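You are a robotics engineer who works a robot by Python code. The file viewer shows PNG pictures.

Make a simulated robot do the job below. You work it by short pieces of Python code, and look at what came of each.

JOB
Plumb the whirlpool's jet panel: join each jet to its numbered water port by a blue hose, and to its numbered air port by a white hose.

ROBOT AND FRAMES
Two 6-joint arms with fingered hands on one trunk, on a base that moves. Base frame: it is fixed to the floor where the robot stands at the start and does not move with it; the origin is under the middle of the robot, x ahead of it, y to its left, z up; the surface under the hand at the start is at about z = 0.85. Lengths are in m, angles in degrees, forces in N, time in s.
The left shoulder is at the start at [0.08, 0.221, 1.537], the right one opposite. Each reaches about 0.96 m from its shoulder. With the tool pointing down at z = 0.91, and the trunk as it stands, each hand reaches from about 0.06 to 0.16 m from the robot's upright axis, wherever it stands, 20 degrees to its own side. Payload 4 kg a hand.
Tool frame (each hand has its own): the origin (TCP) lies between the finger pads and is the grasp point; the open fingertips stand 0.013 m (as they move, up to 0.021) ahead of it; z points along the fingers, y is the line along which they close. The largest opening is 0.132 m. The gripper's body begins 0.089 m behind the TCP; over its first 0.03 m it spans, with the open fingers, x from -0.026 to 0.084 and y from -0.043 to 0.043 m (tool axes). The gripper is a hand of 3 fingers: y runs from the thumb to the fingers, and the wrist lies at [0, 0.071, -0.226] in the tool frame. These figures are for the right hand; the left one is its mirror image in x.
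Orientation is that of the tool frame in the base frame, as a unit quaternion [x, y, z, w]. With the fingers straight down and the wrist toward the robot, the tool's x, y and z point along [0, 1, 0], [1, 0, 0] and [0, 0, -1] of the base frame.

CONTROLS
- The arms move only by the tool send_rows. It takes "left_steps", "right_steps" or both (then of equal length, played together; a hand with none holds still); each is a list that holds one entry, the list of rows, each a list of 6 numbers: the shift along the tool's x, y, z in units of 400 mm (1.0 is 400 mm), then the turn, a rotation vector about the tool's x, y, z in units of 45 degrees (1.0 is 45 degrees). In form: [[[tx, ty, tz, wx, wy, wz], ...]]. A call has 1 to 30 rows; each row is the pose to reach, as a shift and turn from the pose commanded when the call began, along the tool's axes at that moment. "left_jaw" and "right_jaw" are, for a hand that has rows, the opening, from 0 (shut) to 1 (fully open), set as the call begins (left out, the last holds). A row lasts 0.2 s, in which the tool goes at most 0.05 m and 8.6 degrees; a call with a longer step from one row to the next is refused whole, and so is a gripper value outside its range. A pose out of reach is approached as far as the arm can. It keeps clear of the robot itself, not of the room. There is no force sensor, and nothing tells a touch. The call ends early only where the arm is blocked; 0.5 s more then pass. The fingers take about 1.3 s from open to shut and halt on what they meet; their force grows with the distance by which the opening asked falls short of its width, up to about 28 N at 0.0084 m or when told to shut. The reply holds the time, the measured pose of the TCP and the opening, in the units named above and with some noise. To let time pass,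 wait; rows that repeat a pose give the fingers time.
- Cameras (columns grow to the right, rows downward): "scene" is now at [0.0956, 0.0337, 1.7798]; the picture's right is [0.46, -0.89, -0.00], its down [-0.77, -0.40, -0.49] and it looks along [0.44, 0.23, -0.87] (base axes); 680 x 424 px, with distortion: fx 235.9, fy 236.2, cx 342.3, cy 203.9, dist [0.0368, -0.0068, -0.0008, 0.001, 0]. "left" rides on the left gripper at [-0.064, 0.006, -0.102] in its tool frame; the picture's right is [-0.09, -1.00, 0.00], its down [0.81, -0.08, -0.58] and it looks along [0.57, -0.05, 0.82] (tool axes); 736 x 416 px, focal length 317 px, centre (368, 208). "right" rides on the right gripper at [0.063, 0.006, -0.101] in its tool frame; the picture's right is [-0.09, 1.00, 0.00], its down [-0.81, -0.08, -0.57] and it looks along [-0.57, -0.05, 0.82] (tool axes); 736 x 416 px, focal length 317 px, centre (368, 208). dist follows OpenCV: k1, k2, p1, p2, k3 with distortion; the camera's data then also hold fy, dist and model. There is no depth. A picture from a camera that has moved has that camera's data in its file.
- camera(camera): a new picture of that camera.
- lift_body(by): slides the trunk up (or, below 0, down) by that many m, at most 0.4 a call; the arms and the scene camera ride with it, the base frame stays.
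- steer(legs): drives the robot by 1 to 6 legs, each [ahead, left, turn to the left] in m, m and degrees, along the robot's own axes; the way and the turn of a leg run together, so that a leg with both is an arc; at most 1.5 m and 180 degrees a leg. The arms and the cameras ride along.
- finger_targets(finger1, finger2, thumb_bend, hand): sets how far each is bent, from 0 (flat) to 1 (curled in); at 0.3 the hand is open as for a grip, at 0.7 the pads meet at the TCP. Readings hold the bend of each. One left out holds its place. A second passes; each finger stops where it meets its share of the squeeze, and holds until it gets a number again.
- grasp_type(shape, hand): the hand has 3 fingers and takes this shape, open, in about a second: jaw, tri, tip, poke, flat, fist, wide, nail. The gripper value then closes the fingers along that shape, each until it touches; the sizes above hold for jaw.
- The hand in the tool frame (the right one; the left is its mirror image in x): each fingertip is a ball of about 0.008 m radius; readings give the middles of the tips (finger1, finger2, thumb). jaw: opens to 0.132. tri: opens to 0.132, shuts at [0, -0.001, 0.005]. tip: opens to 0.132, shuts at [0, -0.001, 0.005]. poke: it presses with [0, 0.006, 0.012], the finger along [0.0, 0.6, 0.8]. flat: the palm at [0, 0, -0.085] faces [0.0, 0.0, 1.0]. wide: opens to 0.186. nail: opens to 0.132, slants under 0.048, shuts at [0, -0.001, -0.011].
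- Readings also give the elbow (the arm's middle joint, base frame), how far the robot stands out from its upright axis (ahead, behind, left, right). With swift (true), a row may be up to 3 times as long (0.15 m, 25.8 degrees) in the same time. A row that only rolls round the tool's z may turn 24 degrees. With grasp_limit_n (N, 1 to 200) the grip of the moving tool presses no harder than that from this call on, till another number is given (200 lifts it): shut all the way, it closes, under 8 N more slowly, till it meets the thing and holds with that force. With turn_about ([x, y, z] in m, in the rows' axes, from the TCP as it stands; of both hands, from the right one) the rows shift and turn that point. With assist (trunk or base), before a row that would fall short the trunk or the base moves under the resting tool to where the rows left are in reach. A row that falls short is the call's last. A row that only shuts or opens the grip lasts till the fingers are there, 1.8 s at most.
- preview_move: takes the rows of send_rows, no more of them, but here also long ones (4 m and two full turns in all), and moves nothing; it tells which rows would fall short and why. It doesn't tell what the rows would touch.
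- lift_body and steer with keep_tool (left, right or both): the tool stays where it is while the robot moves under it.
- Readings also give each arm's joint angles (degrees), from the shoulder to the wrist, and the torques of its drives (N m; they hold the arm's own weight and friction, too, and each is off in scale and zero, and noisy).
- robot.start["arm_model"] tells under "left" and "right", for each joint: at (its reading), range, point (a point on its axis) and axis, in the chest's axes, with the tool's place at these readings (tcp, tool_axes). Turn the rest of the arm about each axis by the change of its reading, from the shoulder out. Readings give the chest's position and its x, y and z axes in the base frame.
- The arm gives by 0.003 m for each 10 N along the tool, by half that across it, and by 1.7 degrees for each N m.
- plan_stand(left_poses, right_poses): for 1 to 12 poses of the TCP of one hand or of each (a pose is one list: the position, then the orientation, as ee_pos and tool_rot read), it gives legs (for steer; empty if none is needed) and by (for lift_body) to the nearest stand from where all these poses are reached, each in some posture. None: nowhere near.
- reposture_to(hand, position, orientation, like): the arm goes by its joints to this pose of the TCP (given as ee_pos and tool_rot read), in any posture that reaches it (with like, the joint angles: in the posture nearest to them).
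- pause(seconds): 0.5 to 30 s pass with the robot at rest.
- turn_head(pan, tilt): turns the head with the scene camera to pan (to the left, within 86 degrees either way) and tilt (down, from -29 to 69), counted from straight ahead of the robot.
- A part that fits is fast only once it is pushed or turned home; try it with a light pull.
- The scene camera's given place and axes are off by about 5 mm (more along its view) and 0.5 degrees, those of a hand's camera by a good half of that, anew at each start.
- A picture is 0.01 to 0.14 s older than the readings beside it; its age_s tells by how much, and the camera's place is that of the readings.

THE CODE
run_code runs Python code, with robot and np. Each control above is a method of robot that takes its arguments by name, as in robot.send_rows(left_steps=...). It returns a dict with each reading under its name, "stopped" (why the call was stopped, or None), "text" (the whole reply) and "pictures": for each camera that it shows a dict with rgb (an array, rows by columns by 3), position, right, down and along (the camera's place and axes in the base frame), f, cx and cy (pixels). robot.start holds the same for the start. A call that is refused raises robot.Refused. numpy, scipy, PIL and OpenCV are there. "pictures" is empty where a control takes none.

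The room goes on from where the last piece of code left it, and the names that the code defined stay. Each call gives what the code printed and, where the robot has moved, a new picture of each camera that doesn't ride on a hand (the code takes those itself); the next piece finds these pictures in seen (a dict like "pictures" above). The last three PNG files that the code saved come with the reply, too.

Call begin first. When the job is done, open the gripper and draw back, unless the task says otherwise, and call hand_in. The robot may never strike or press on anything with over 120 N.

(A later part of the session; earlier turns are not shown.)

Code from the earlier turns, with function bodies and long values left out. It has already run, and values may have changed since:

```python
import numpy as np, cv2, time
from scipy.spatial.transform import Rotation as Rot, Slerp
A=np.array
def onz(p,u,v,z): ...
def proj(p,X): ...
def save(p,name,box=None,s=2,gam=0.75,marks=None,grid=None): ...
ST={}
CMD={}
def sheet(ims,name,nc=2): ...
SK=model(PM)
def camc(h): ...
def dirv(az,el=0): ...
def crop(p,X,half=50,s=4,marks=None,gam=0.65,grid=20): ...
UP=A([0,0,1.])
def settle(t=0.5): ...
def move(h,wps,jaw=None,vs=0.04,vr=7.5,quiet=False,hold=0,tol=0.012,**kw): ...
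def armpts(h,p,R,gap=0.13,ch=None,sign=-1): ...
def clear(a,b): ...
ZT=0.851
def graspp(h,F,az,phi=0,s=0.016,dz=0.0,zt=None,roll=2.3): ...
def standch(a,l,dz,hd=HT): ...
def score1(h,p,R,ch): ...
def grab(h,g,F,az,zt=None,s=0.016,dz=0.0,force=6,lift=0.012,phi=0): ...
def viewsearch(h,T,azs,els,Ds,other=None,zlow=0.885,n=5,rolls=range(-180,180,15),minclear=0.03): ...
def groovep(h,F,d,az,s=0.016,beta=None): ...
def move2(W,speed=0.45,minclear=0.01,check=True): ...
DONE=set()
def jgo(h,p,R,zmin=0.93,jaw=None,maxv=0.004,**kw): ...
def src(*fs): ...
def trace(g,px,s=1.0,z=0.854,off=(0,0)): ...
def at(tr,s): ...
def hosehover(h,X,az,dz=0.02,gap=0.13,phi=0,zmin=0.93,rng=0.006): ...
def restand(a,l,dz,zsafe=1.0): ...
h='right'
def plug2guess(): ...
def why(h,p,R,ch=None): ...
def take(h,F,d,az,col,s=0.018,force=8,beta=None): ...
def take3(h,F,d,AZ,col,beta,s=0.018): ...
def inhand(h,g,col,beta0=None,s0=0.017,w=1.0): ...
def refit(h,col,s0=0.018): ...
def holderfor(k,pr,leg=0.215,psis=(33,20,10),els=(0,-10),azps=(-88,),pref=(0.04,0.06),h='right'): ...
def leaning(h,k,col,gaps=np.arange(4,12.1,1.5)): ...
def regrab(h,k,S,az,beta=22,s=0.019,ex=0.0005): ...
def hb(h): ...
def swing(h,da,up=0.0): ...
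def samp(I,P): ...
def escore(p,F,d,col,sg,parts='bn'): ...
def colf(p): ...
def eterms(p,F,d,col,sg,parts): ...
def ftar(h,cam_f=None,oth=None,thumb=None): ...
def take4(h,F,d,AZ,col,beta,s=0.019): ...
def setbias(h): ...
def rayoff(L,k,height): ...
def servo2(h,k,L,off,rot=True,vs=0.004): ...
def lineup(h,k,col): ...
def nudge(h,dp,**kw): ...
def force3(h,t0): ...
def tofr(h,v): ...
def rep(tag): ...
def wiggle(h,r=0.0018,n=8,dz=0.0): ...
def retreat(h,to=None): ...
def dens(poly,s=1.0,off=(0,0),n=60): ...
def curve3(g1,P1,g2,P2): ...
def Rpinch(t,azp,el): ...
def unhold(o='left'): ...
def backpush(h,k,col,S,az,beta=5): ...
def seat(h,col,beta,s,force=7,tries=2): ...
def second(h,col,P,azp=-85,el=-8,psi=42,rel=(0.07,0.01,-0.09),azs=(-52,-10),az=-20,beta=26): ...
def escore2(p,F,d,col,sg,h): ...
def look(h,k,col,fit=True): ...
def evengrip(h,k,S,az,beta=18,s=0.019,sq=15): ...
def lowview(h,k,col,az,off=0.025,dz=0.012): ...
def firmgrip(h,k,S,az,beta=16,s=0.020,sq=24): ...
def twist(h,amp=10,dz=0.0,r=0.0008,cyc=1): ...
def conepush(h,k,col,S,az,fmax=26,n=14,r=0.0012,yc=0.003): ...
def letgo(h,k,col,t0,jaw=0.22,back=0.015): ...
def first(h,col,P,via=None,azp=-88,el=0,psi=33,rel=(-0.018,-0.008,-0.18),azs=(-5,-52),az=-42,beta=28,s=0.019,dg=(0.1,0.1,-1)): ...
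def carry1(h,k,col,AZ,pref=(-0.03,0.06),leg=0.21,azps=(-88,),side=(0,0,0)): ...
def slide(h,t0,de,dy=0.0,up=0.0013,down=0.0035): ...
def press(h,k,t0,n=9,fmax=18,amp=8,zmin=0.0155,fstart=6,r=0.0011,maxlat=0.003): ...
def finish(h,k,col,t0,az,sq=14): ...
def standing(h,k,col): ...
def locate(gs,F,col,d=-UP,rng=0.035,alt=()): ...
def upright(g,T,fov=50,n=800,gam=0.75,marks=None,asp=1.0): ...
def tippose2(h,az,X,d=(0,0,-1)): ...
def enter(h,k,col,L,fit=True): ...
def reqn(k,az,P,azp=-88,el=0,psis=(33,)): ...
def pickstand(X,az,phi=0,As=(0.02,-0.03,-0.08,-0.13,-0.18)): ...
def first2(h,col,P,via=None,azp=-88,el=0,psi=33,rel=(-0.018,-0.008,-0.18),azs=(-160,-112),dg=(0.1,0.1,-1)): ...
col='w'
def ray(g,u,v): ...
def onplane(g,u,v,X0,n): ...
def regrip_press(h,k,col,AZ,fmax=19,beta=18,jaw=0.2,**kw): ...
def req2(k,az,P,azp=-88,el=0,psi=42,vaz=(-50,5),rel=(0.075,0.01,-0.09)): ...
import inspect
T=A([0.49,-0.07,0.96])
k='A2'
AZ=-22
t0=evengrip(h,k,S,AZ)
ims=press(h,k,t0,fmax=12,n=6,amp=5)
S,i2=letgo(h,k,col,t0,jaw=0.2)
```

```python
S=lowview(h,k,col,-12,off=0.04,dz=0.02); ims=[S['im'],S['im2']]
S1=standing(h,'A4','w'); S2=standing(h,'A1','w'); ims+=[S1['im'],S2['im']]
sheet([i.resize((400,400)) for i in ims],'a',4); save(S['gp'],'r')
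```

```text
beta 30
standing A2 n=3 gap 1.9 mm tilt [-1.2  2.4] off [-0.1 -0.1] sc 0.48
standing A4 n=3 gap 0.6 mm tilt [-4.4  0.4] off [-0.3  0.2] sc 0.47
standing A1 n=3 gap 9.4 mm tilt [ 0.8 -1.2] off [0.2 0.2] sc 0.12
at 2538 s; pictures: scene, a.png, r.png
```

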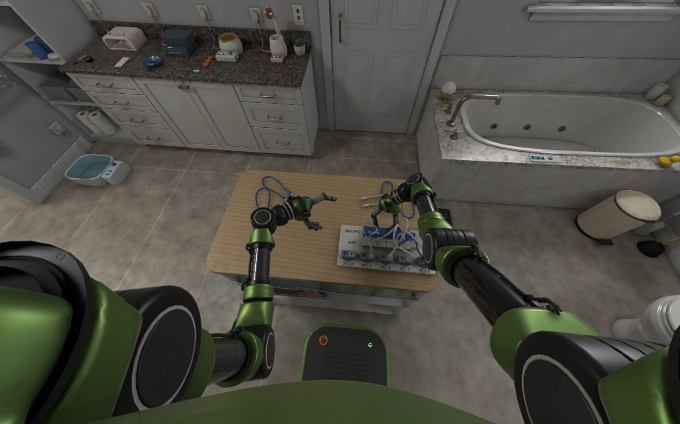

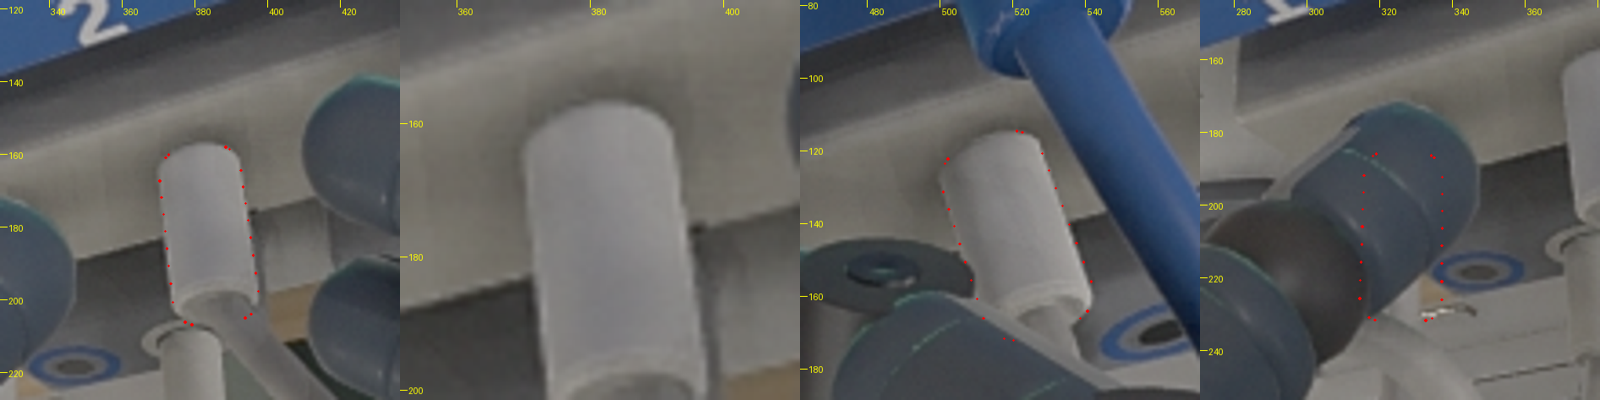

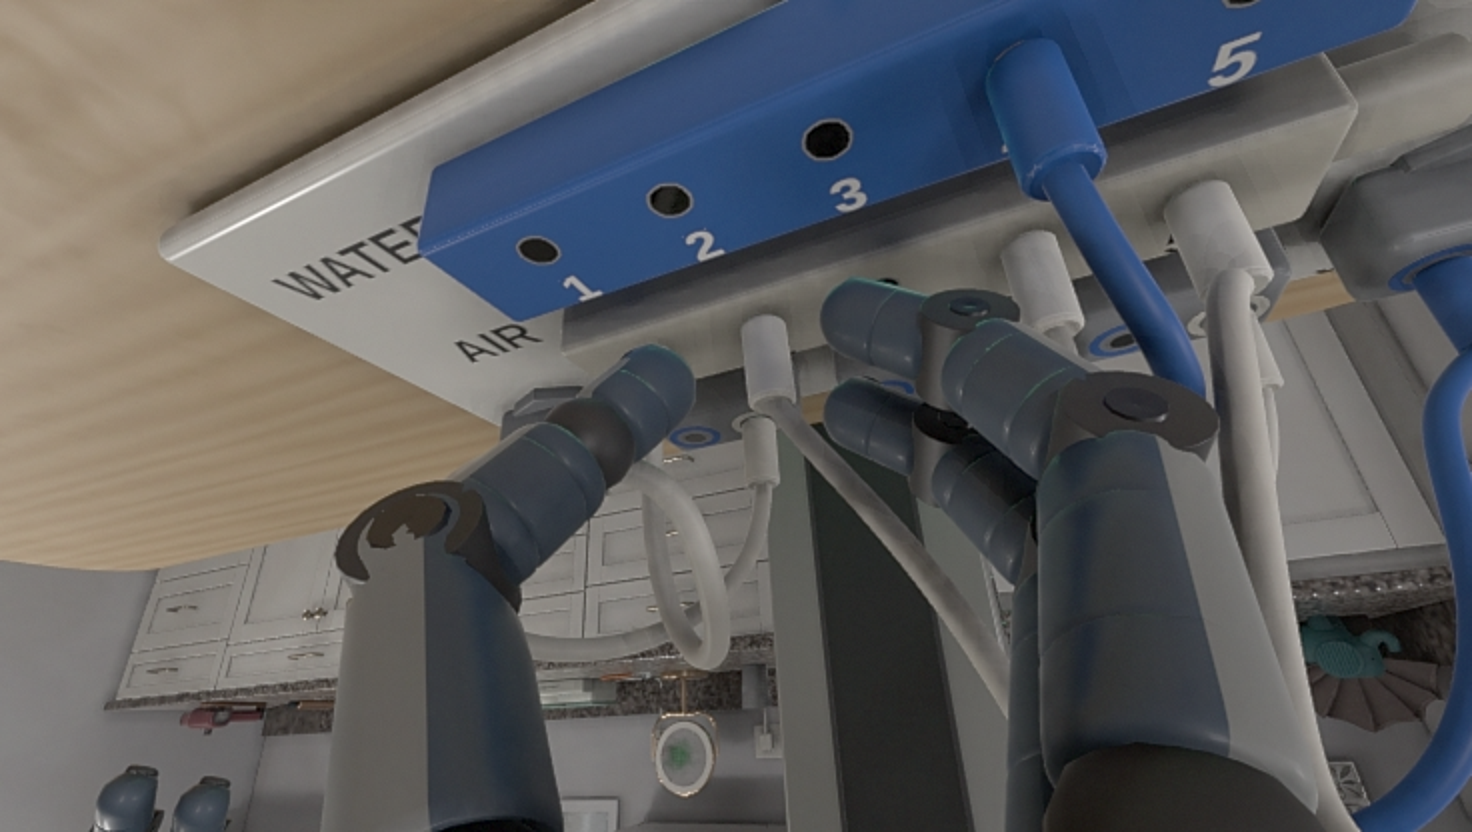

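```python
S=standing(h,k,col)
S,ims=conepush(h,k,col,S,-20,fmax=14,n=8); sheet([i.resize((330,330)) for i in ims],'a',4)
```

```text
standing A2 n=3 gap 1.9 mm tilt [-1.1  2.4] off [-0.  -0.1] sc 0.48
6 [[0.0117, 0.0076, 0.0048], [-0.0126, 0.0094, 0.0061], [-0.0004, -0.0088, 0.0034]]
0(-0,0)z40 0(-1,-1)z35 0(0,-1)z34 5(-0,1)z33 4(0,-3)z31 3(-1,-2)z28 4(0,-2)z25 [[0.0122, 0.0119, 0.0053], [-0.0117, 0.0112, 0.0071], [0.0007, -0.0068, 0.0048]]
standing A2 n=6 gap 0.1 mm tilt [-1.4  3.1] off [-0.1 -0.1] sc 0.48
at 2559 s; pictures: scene, a.png
```

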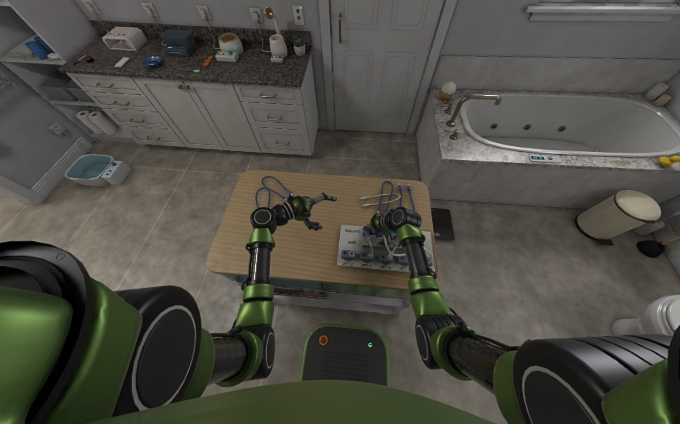

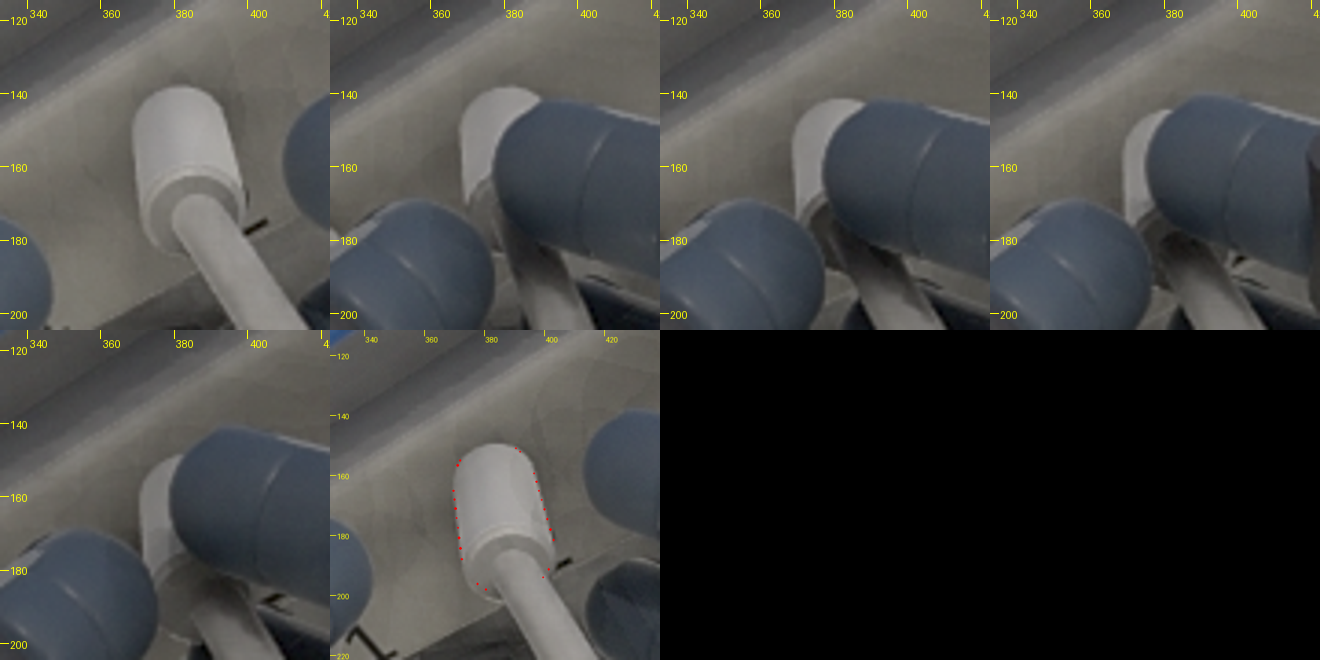

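```python
DONE.add('A2')
p0,R0=CMD[h]; e=dirv(-15)
move2({h:[(p0+e*0.02+UP*0.025,R0),(p0+e*0.05+UP*0.07,R0),(p0+e*0.09+UP*0.13,R0)]},speed=0.3); settle(0.7)
g=camc(h); U=[upright(camc('left'),T,55,660),upright(g,[0.47,-0.08,0.96],75,660)]; sheet(U,'a',2)
OBST=(A([[0.50,0.02,0.97],[0.51,-0.14,0.99],[0.44,-0.2,1.0],[0.44,-0.11,1.02]]),A([0.07,0.08,0.08,0.08]))
p1,R1=groovep(h,A([0.55,-0.36,1.08]),-UP,-50,beta=22); move2({h:[(p0+e*0.10+UP*0.18+A([0,-0.08,0]),Rot.from_euler('z',-15,degrees=True)*R0),(p1,R1)]},speed=0.6)
T=A([0.74,-0.05,ZT])
cand=viewsearch('left',T,[0,-30,-60,-90,30],[70,60,50],[0.27,0.3,0.33],zlow=0.97)
```

```text
[(0, 70, 0.33, 0, 21, np.float64(0.208)), (0, 70, 0.3, 0, 22, np.float64(0.217)), (0, 70, 0.33, -15, 15, np.float64(0.208)), (0, 70, 0.33, 15, 25, np.float64(0.214)), (0, 70, 0.3, 15, 25, np.float64(0.223))]
at 2567 s; pictures: scene, a.png
```

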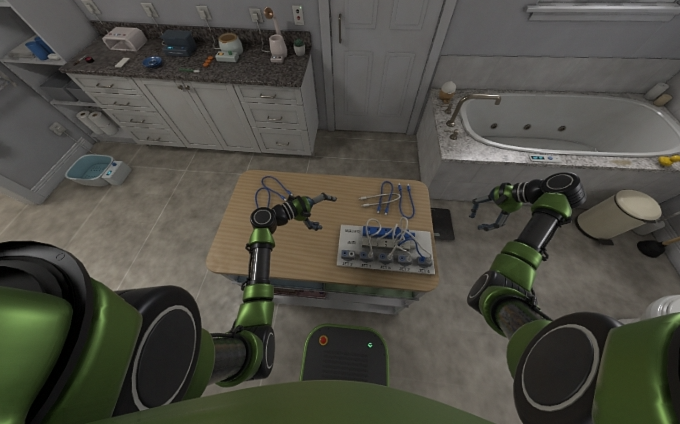

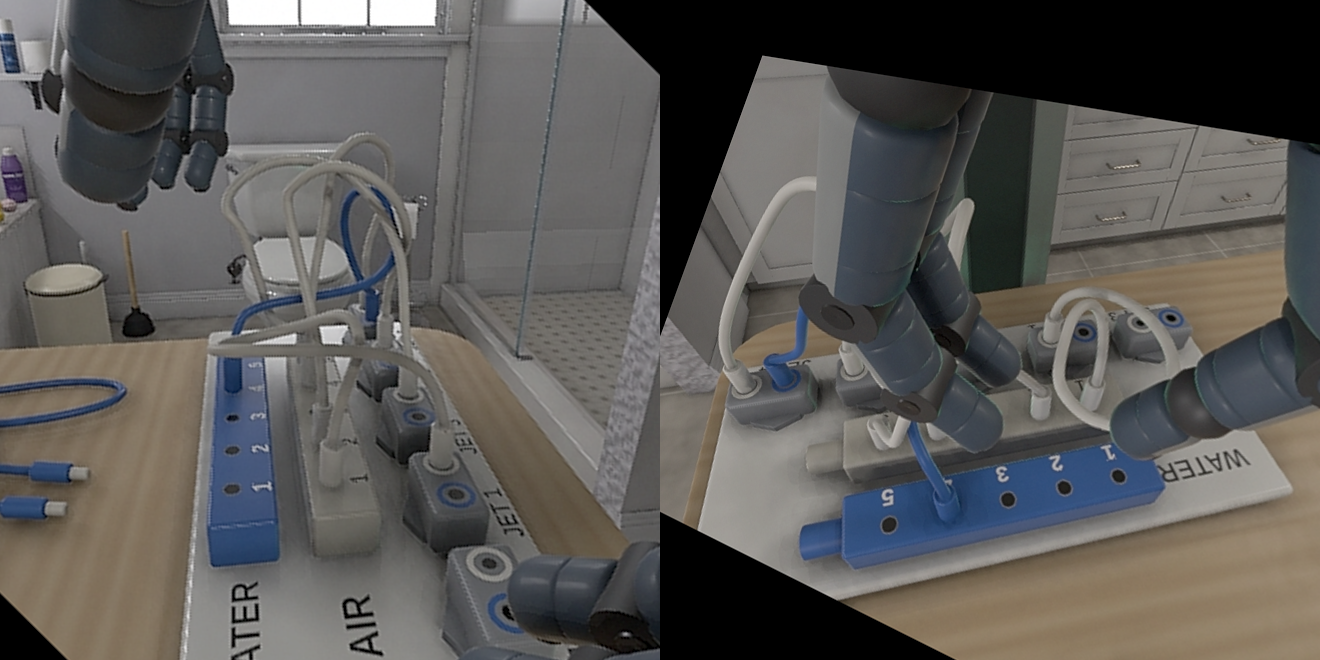

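```python
c=cand[0]; print(c[7],c[8].as_matrix().round(2)); jgo('left',c[7],c[8],zmin=1.0); settle(); gl=camc('left'); save(gl,'l',grid=50)
crop(gl,T,130,4.5).save('a.png')
```

```text
[ 0.6774 -0.044   1.0508] [[-0.57  0.05  0.82]
 [ 0.1   1.    0.01]
 [-0.82  0.08 -0.57]]
at 2572 s; pictures: scene, l.png, a.png
```

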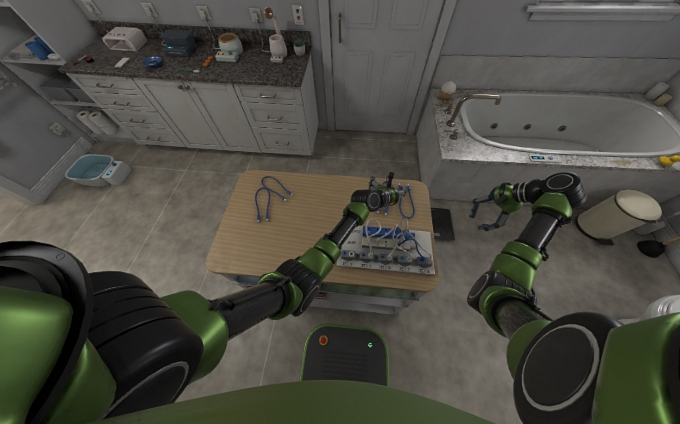

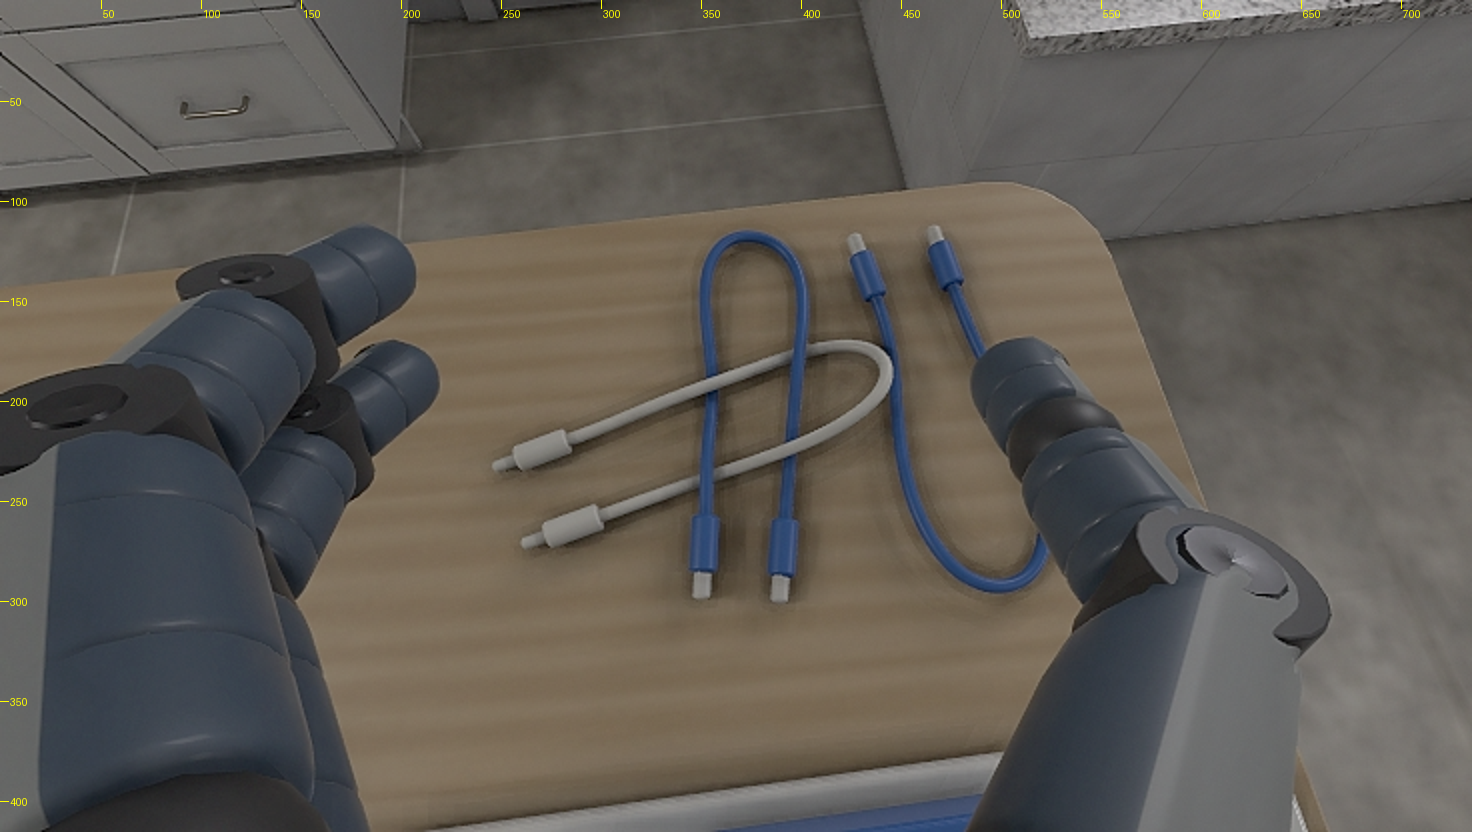

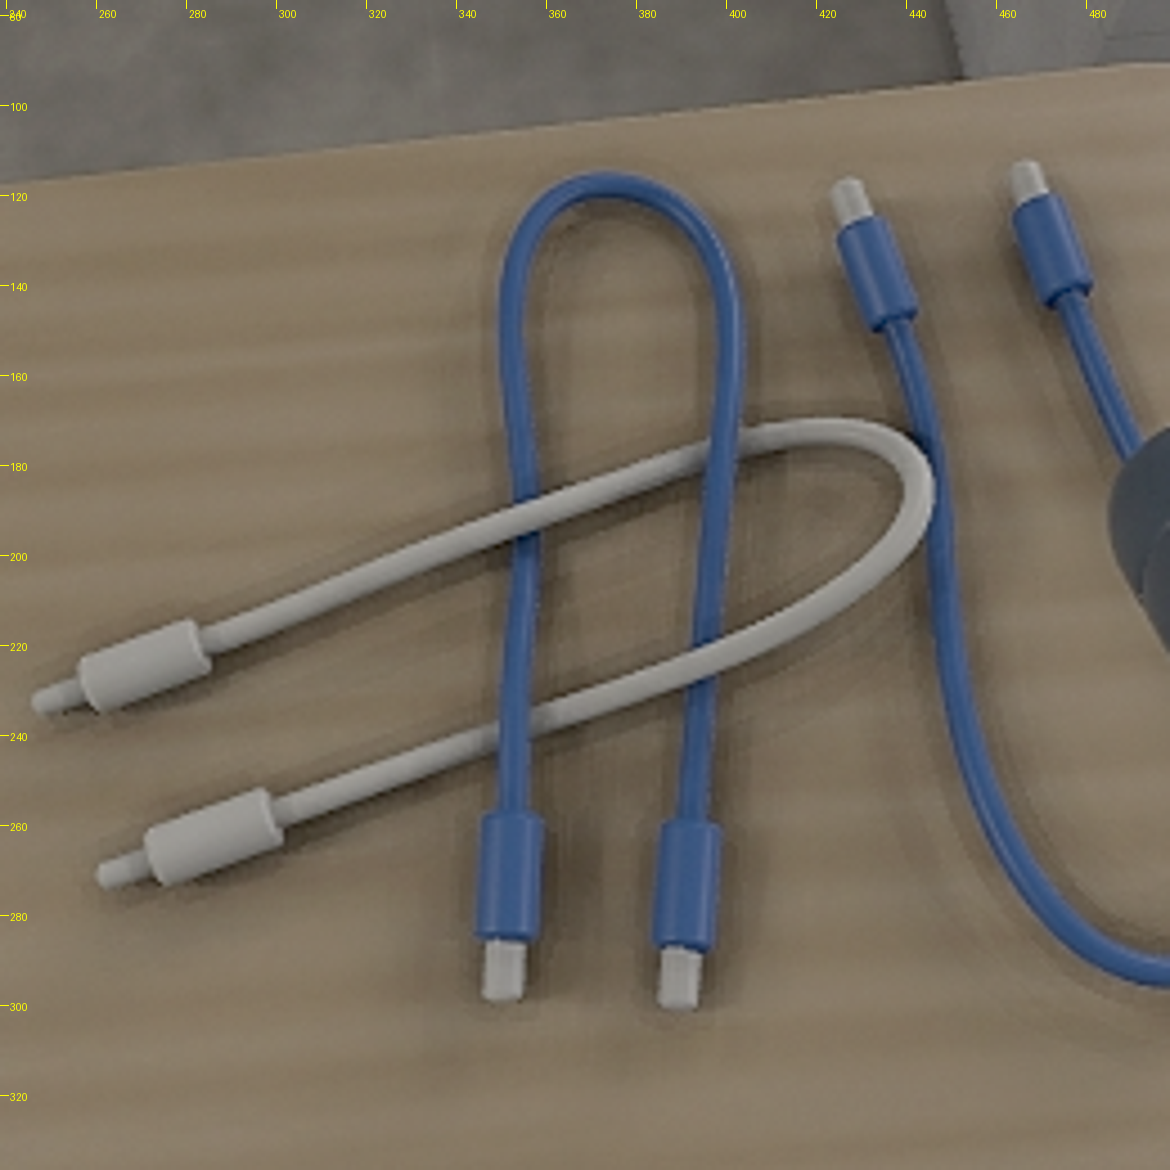

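```python
x0,y0=368-130,208-130; cx,cy=proj(gl,T); print(cx,cy)
def c2(pts,s=4.5): return [((cx-130+u/s)*2,(cy-130+v/s)*2) for u,v in pts]
wN=[(278,812),(400,770),(515,730),(610,695),(705,663),(790,628),(860,583),(905,528),(920,485),(895,447),(830,430),(720,448),(620,482),(525,515),(370,572),(205,643)]
trW=trace(gl,c2(wN),2.0,z=0.857); print(trW[1][-1])
for s in(0.0,0.06,0.10,0.115,0.125,0.135,0.15,0.17,0.2,0.24,0.35): X,az=at(trW,s); print(s,X.round(3),round(az))
bl=[(512,812),(515,730),(525,600),(525,515),(515,400),(512,290),(545,210),(605,183),(680,210),(725,290),(730,380),(720,448),(712,560),(705,663),(692,820)]
trB=trace(gl,c2(bl),2.0,z=0.857); print(trB[1][-1],trB[0][::40].round(3))
print('edge',[onz(gl,u/2,v/2,ZT).round(3) for u,v in[(500,235),(800,203),(1000,183),(1100,230),(1200,500)]])
X,az=at(trW,0.128); st=pickstand(X,az)
```

```text
369.44286957912993 207.1184645693647
0.3494860452214879
0.0 [0.689 0.01  0.857] -70
0.06 [ 0.707 -0.04   0.857] -69
0.1 [ 0.721 -0.078  0.857] -69
0.115 [ 0.726 -0.092  0.857] -65
0.125 [ 0.731 -0.101  0.857] -59
0.135 [ 0.737 -0.109  0.857] -52
0.15 [ 0.747 -0.119  0.857] -38
0.17 [ 0.765 -0.127  0.857] 10
0.2 [ 0.778 -0.103  0.857] 93
0.24 [ 0.767 -0.065  0.857] 111
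0.35 [0.727 0.029 0.857] 117
0.3502151515293297 [[ 0.686 -0.034  0.857]
 [ 0.721 -0.035  0.857]
 [ 0.756 -0.035  0.857]
 [ 0.791 -0.032  0.857]
 [ 0.826 -0.033  0.857]
 [ 0.847 -0.058  0.857]
 [ 0.823 -0.082  0.857]
 [ 0.788 -0.084  0.857]
 [ 0.753 -0.079  0.857]
 [ 0.719 -0.076  0.857]]
edge [array([0.85 , 0.089, 0.851]), array([ 0.873, -0.086,  0.851]), array([ 0.888, -0.206,  0.851]), array([ 0.855, -0.26 ,  0.851]), array([ 0.696, -0.279,  0.851])]
[[18.0, 0.02, -0.1, -0.25], [21.0, 0.02, -0.15, -0.201], [21.0, 0.02, -0.2, -0.152]]
at 2572 s; pictures: none, as the robot has not moved
```

```python
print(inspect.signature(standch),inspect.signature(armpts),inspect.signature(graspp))
p,R=graspp('left',X,az,s=0)
for st_ in[(0.02,-0.1,-0.25),(0.02,-0.15,-0.2),(0.02,-0.2,-0.152),(0.02,-0.25,-0.152),(0.02,-0.25,-0.12)]:
    ch=standch(*st_)
    try: P_=armpts('left',p,R,0.04,ch=ch)
    except TypeError as e: P_=None
    print(st_,why('left',p,R,ch),why('left',p+UP*0.15+A([-0.02,0.15,0]),R,ch),None if P_ is None else round(clear(P_,OBST),3))
print(armpts('left',*CMD['left'],0.04)[0].round(2),armpts('left',*CMD['left'],0.04)[1].round(3))
```

```text
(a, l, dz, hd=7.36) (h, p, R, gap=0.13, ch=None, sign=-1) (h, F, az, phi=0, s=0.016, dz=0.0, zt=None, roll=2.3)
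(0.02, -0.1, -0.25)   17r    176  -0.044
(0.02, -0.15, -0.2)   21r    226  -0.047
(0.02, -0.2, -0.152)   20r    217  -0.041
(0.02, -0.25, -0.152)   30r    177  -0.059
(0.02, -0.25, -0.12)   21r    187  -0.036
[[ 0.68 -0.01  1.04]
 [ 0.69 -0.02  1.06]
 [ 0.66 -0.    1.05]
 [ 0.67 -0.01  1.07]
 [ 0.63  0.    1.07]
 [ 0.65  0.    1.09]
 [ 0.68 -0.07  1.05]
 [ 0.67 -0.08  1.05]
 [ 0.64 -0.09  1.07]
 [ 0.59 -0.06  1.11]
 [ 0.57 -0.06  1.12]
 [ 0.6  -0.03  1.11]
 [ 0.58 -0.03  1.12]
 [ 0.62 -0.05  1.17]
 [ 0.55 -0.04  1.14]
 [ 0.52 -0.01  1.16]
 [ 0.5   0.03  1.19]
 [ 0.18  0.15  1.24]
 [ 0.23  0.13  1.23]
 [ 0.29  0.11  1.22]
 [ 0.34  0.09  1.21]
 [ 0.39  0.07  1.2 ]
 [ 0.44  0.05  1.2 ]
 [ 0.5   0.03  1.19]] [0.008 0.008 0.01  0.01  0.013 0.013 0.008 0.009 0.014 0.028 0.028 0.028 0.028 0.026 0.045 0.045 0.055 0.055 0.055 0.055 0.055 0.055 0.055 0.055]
at 2572 s; pictures: none, as the robot has not moved
```

```python
ARC=A([[0.44,-0.18,1.07],[0.47,-0.11,1.05],[0.52,-0.14,1.045],[0.56,-0.14,1.02],[0.5,-0.08,1.03],[0.45,-0.23,1.03],[0.52,0.0,0.99],[0.45,-0.13,1.05]]); ARC=(ARC,np.full(len(ARC),0.003))
def bestst(h_,poses,As=(0.02,0.05),ls=np.arange(-0.3,0.31,0.05),dzs=np.arange(-0.30,0.046,0.025),n=5):
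    out=[]
    for a in As:
      for l in ls:
        for dz in dzs:
            ch=standch(a,l,dz); m=min(score1(h_,p_,R_,ch) for p_,R_ in poses)
            if m>5: out.append((min(clear(armpts(h_,*poses[0],0.04,ch=ch),ARC),0.05)*1000+min(m,12),a,l,dz,m))
    out.sort(key=lambda t:-t[0]); return [np.round(o,3).tolist() for o in out[:n]]
print('N .128',bestst('left',[(p,R),(p+UP*0.08,R)],As=(0.02,)))
for s in(0.025,):
    X2,az2=at(trW,s); p2,R2=graspp('left',X2,az2,s=0); print(X2,az2,bestst('left',[(p2,R2),(p2+UP*0.08,R2)],As=(0.02,)))
pr_,Rr_=graspp('right',X,az,s=0); print(Rr_.as_matrix().round(2)); print('right',bestst('right',[(pr_,Rr_),(pr_+UP*0.08,Rr_)],As=(0.02,),ls=np.arange(-0.45,0.31,0.05)))
print({k_:v for k_,v in ST.items() if 'stand' in k_ or 'out' in k_})
```

```text
N .128 [[44.026, 0.02, -0.3, -0.05, 5.618], [42.125, 0.02, -0.25, -0.075, 7.044], [41.817, 0.02, -0.2, -0.1, 5.812], [38.013, 0.02, -0.3, -0.075, 14.162], [36.189, 0.02, -0.25, -0.1, 15.075]]
[ 0.6947 -0.0075  0.857 ] -70.52428577883131 [[62.0, 0.02, -0.15, -0.075, 23.158], [62.0, 0.02, -0.15, -0.05, 14.428], [62.0, 0.02, -0.1, -0.1, 22.459], [62.0, 0.02, -0.1, -0.075, 14.285], [62.0, 0.02, -0.0, -0.15, 12.886]]
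[[-0.54  0.84  0.03]
 [ 0.84  0.54  0.02]
 [ 0.    0.04 -1.  ]]
right []
{'stands out': [0.731, 0.29, 0.316, 0.597], "right joints allow a turn about the tool's z of": [40.0, -30.0], "left joints allow a turn about the tool's z of": [300.0, -30.0], 'left hand out of reach, approached as far as the arm can': 'row 1'}
at 2572 s; pictures: none, as the robot has not moved
```

```python
OBST=(ARC[0],np.full(len(ARC[0]),0.008))
move2({'left':(CMD['left'][0]+A([-0.03,0.28,0.13]),CMD['left'][1])},speed=0.8)
restand(0.02,-0.25,-0.10,zsafe=1.0); print(CMD['left'][0],CMD['right'][0])
g,X,az,im=hosehover('left',X,az,rng=0.005,dz=0.025); print(X,az); im.save('a.png'); save(g,'l')
```

```text
stand [ 0.023 -0.252 -0.098  7.   ]
[0.7295 0.0032 1.0363] [ 0.6305 -0.5908  1.0179]
ridge off 0.8 mm az -60 sc 0.28
[ 0.7333 -0.1029  0.857 ] -59.59868812029232
at 2596 s; pictures: scene, a.png, l.png
```

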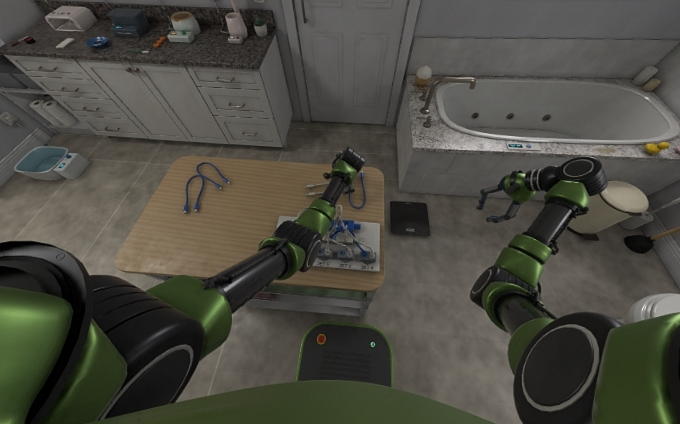

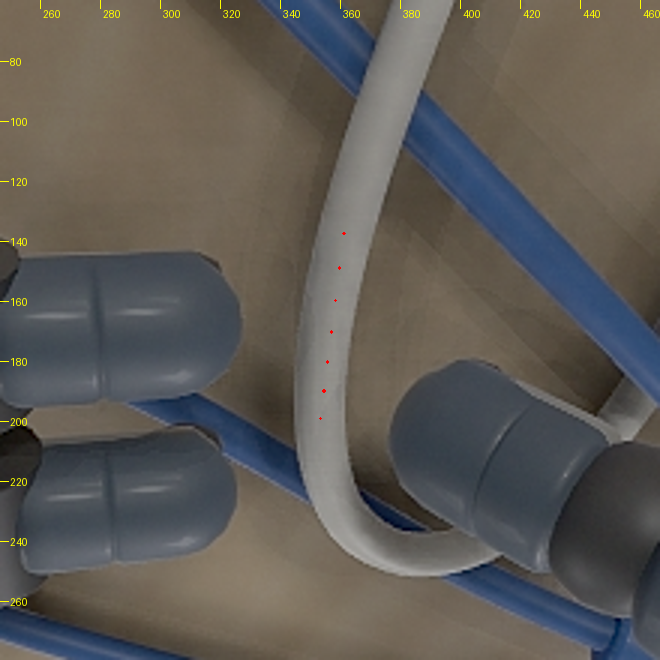

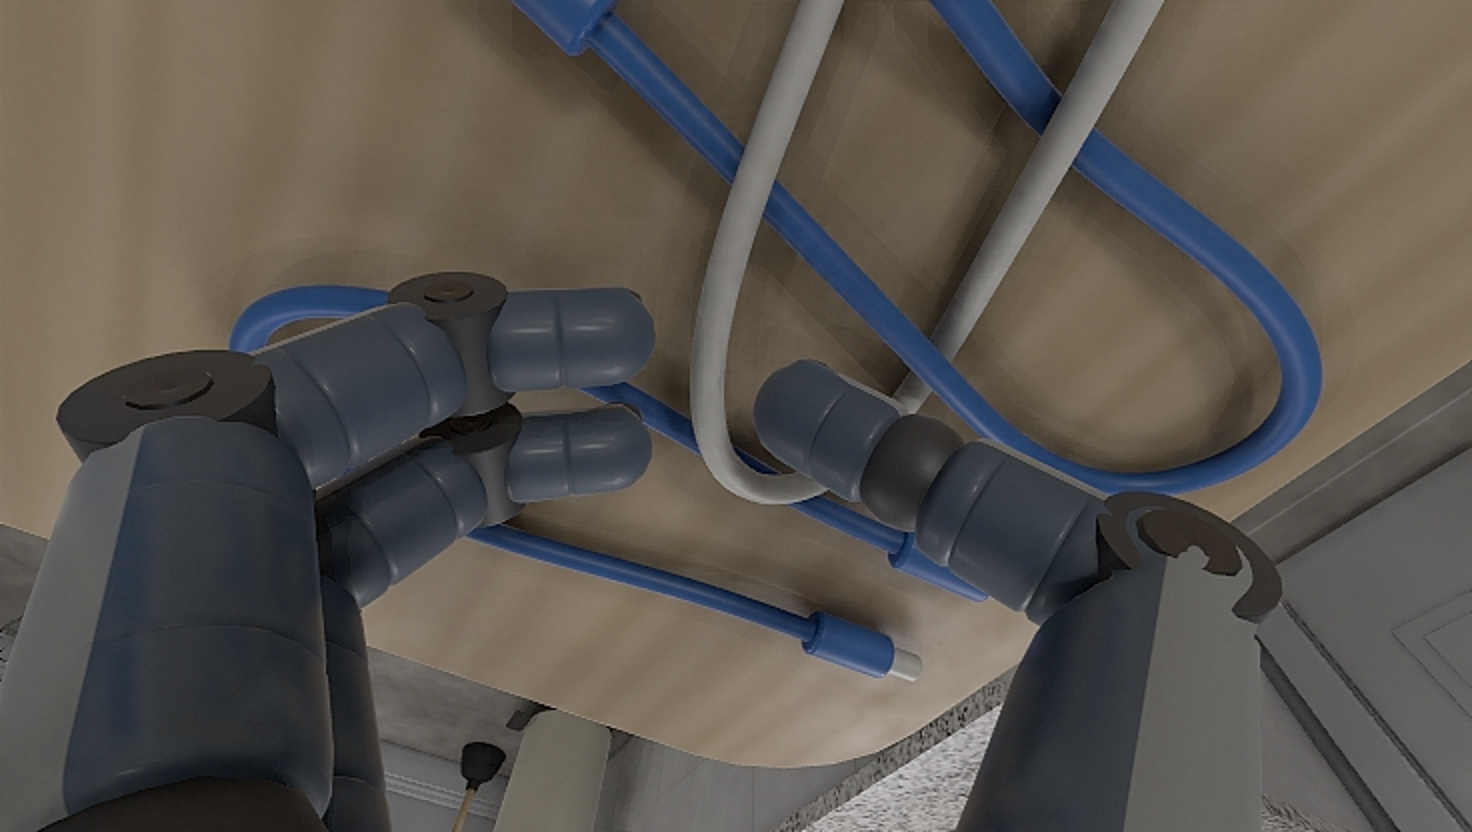

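```python
from scipy.ndimage import map_coordinates
def widthat(g,u,v,du,dv,chan=2,half=16):
    t=np.linspace(-half,half,half*8+1); I=g['rgb'].astype(float); S_=(I[...,2]-0.75*I[...,0])
    pr=np.mean([map_coordinates(S_,[v+t*dv+o*du,u+t*du-o*dv],order=1) for o in(-2,-1,0,1,2)],axis=0); gr=np.gradient(pr); i=np.argmax(gr[:len(t)//2]); j=len(t)//2+np.argmin(gr[len(t)//2:]); return t[i],t[j]
for u,v in[(362,130),(358,150),(355,170),(353,190),(354,210)]:
    a,b=widthat(g,u,v,1,0.1); r=ray(g,u+(a+b)/2,v); dep=0.006*g['f']/(b-a); print(v,a,b,(A(g['position'])+r*dep/(r@A(g['along']))).round(4))
# reference: leg lying on the table
for u,v,du,dv in[(490,145,0.85,0.52)]:
    a,b=widthat(g,u,v,du,dv); r=ray(g,u,v); dep=0.006*g['f']/(b-a); print(v,a,b,(A(g['position'])+r*dep/(r@A(g['along']))).round(4))
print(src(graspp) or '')
```

```text
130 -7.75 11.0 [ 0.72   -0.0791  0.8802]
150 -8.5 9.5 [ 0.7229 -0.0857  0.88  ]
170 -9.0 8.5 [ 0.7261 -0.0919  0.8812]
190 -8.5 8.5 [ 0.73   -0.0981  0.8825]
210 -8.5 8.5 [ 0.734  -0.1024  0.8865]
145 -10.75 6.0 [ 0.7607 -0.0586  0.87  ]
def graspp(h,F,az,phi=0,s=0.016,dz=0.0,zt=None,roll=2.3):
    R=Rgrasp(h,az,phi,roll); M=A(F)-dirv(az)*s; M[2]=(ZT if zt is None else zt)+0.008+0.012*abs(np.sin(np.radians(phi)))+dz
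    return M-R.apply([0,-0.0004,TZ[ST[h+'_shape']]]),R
at 2596 s; pictures: none, as the robot has not moved
```

```python
Xp=onz(g,354,188,0.869); print(Xp,X)
ims=grab('left',g,A([Xp[0],Xp[1],0.857])+dirv(az)*0.003,az,zt=0.860,s=0,force=8,lift=0.03); sheet([i.resize((440,440)) for i in ims],'a',3); save(camc('left'),'l')
```

```text
[ 0.7339 -0.1045  0.869 ] [ 0.7333 -0.1029  0.857 ]
touch dtq [ 0.4 -0.2] lag [-0.1  0.7 -0.7]
tips [[-0.0124, 0.0091, -0.0101], [0.0124, 0.0059, -0.0106], [-0.0002, -0.0093, -0.0107]] 0.0
at 2604 s; pictures: scene, a.png, l.png
```

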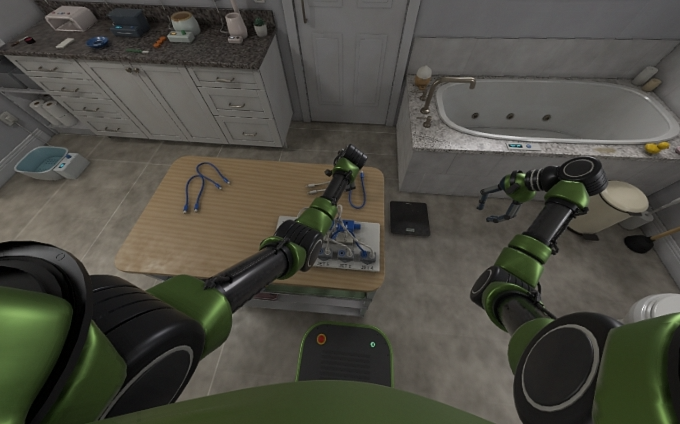

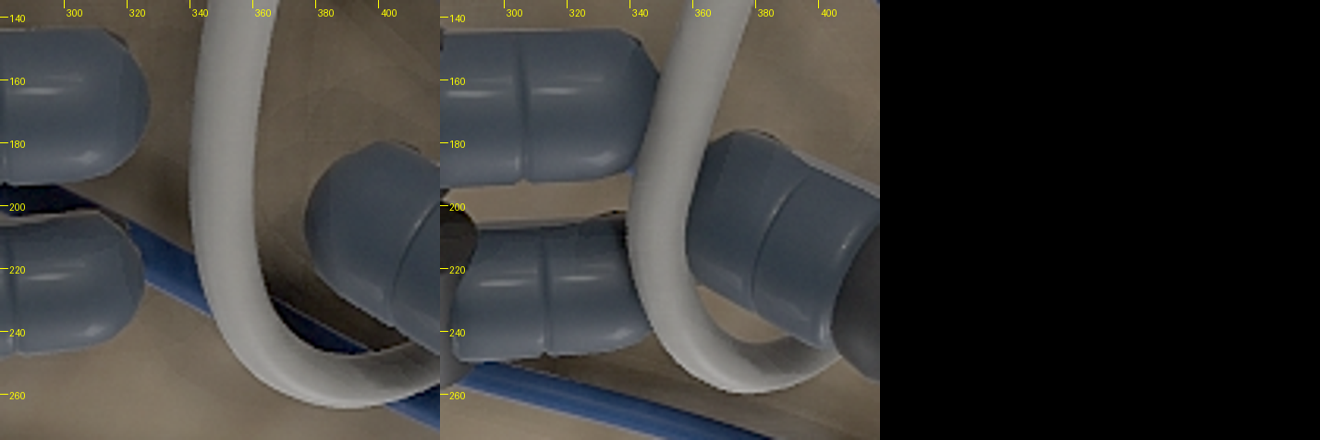

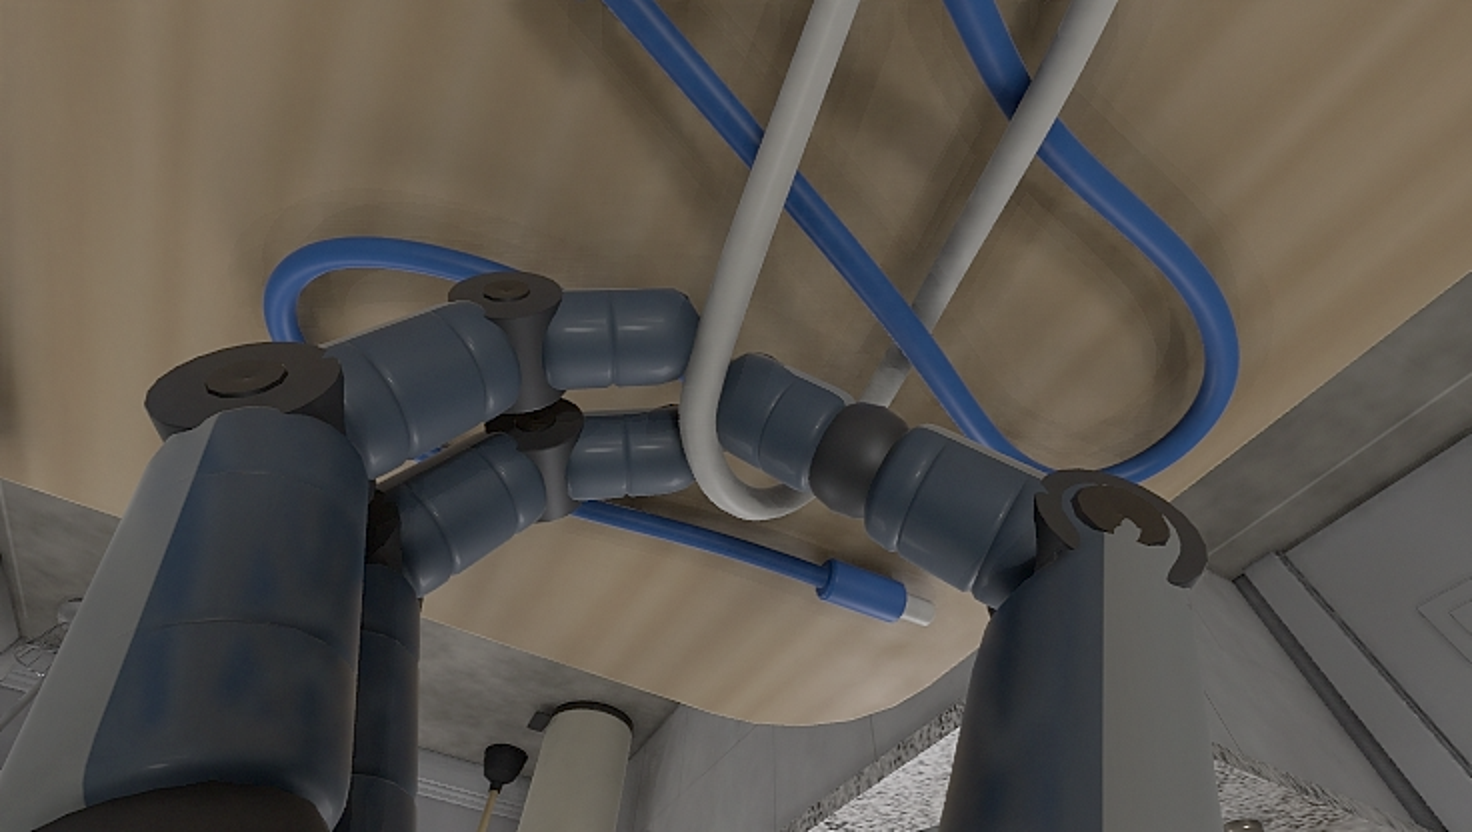

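```python
T=A([0.74,-0.03,0.90])
cand=viewsearch('right',T,[80,90,70,60],[25,35],[0.38,0.42],zlow=0.92,minclear=0.06)
c=cand[0]; jgo('right',c[7],c[8],zmin=0.92); settle()
U=[upright(camc('right'),T,50,600)]
for dv in([0,0.005,0.035],[-0.005,0.01,0.035]):
    move2({'left':(CMD['left'][0]+A(dv),CMD['left'][1])},speed=0.2); settle(0.7); U.append(upright(camc('right'),T,50,600))
sheet(U,'a',3); save(camc('left'),'l')
```

```text
[(80, 25, 0.42, 105, 23, np.float64(0.063)), (80, 25, 0.42, 120, 23, np.float64(0.076)), (80, 25, 0.42, 135, 25, np.float64(0.09)), (80, 25, 0.38, 135, 22, np.float64(0.063)), (90, 25, 0.42, 150, 16, np.float64(0.12))]
at 2614 s; pictures: scene, a.png, l.png
```

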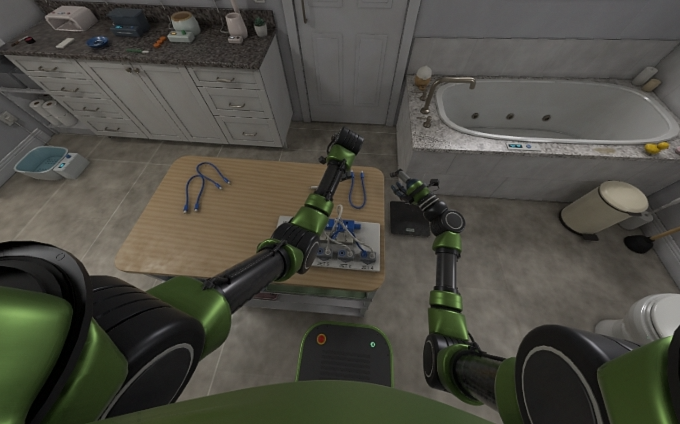

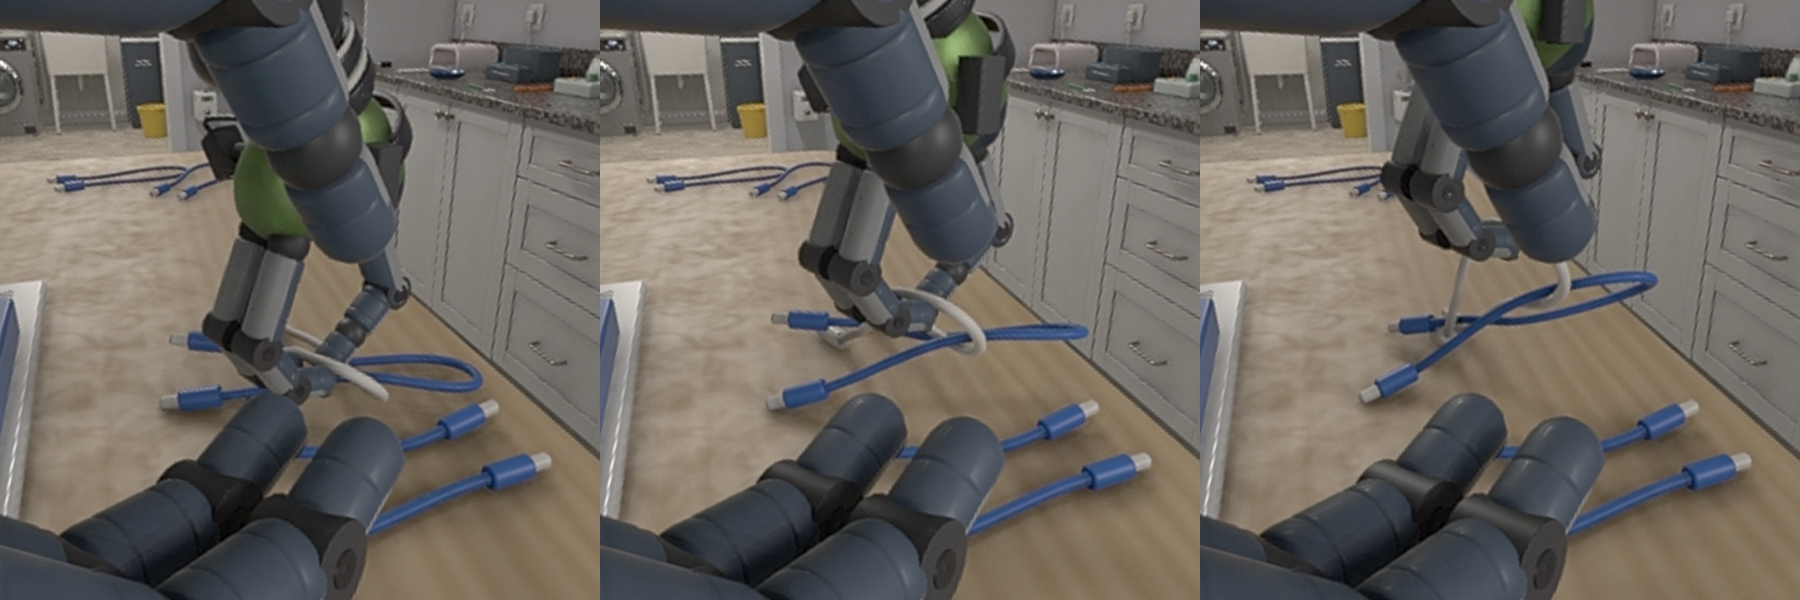

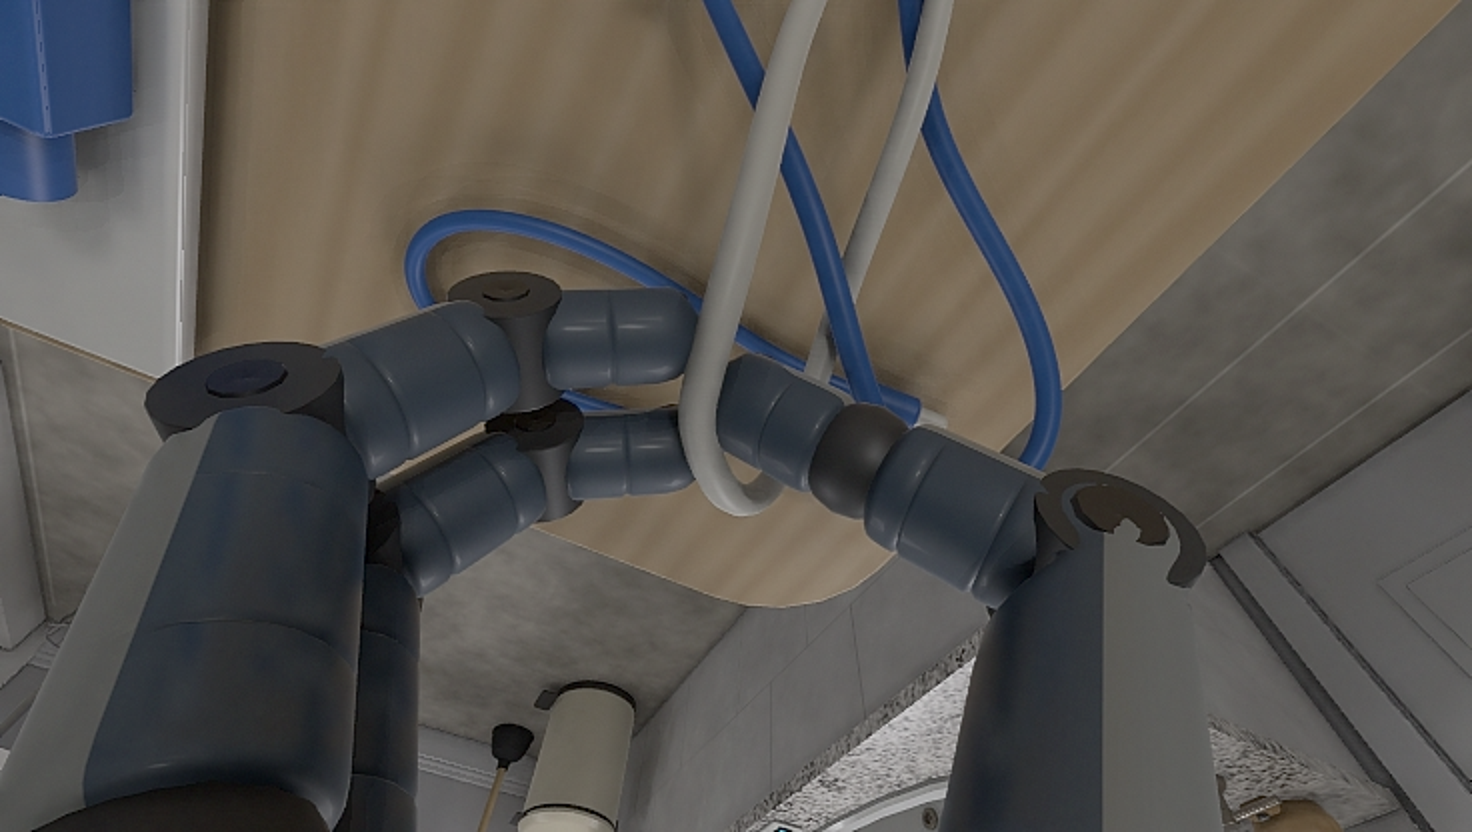

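```python
p0,R0=CMD['left']; print(p0)
W_=[p0+A([-0.015,0.06,0.012]),p0+A([-0.03,0.14,0.012]),p0+A([-0.05,0.22,0.012])]
print([why('left',w_,R0) for w_ in W_]); U=[]
for w_ in W_:
    move2({'left':(w_,R0)},speed=0.2); settle(0.5); U.append(upright(camc('right'),w_+A([0,0.05,-0.05]),40,600))
sheet(U,'a',3); save(camc('left'),'l')
```

```text
[ 0.7309 -0.0954  0.9563]
['  267 ', '  187 ', '  107 ']
at 2626 s; pictures: scene, a.png, l.png
```

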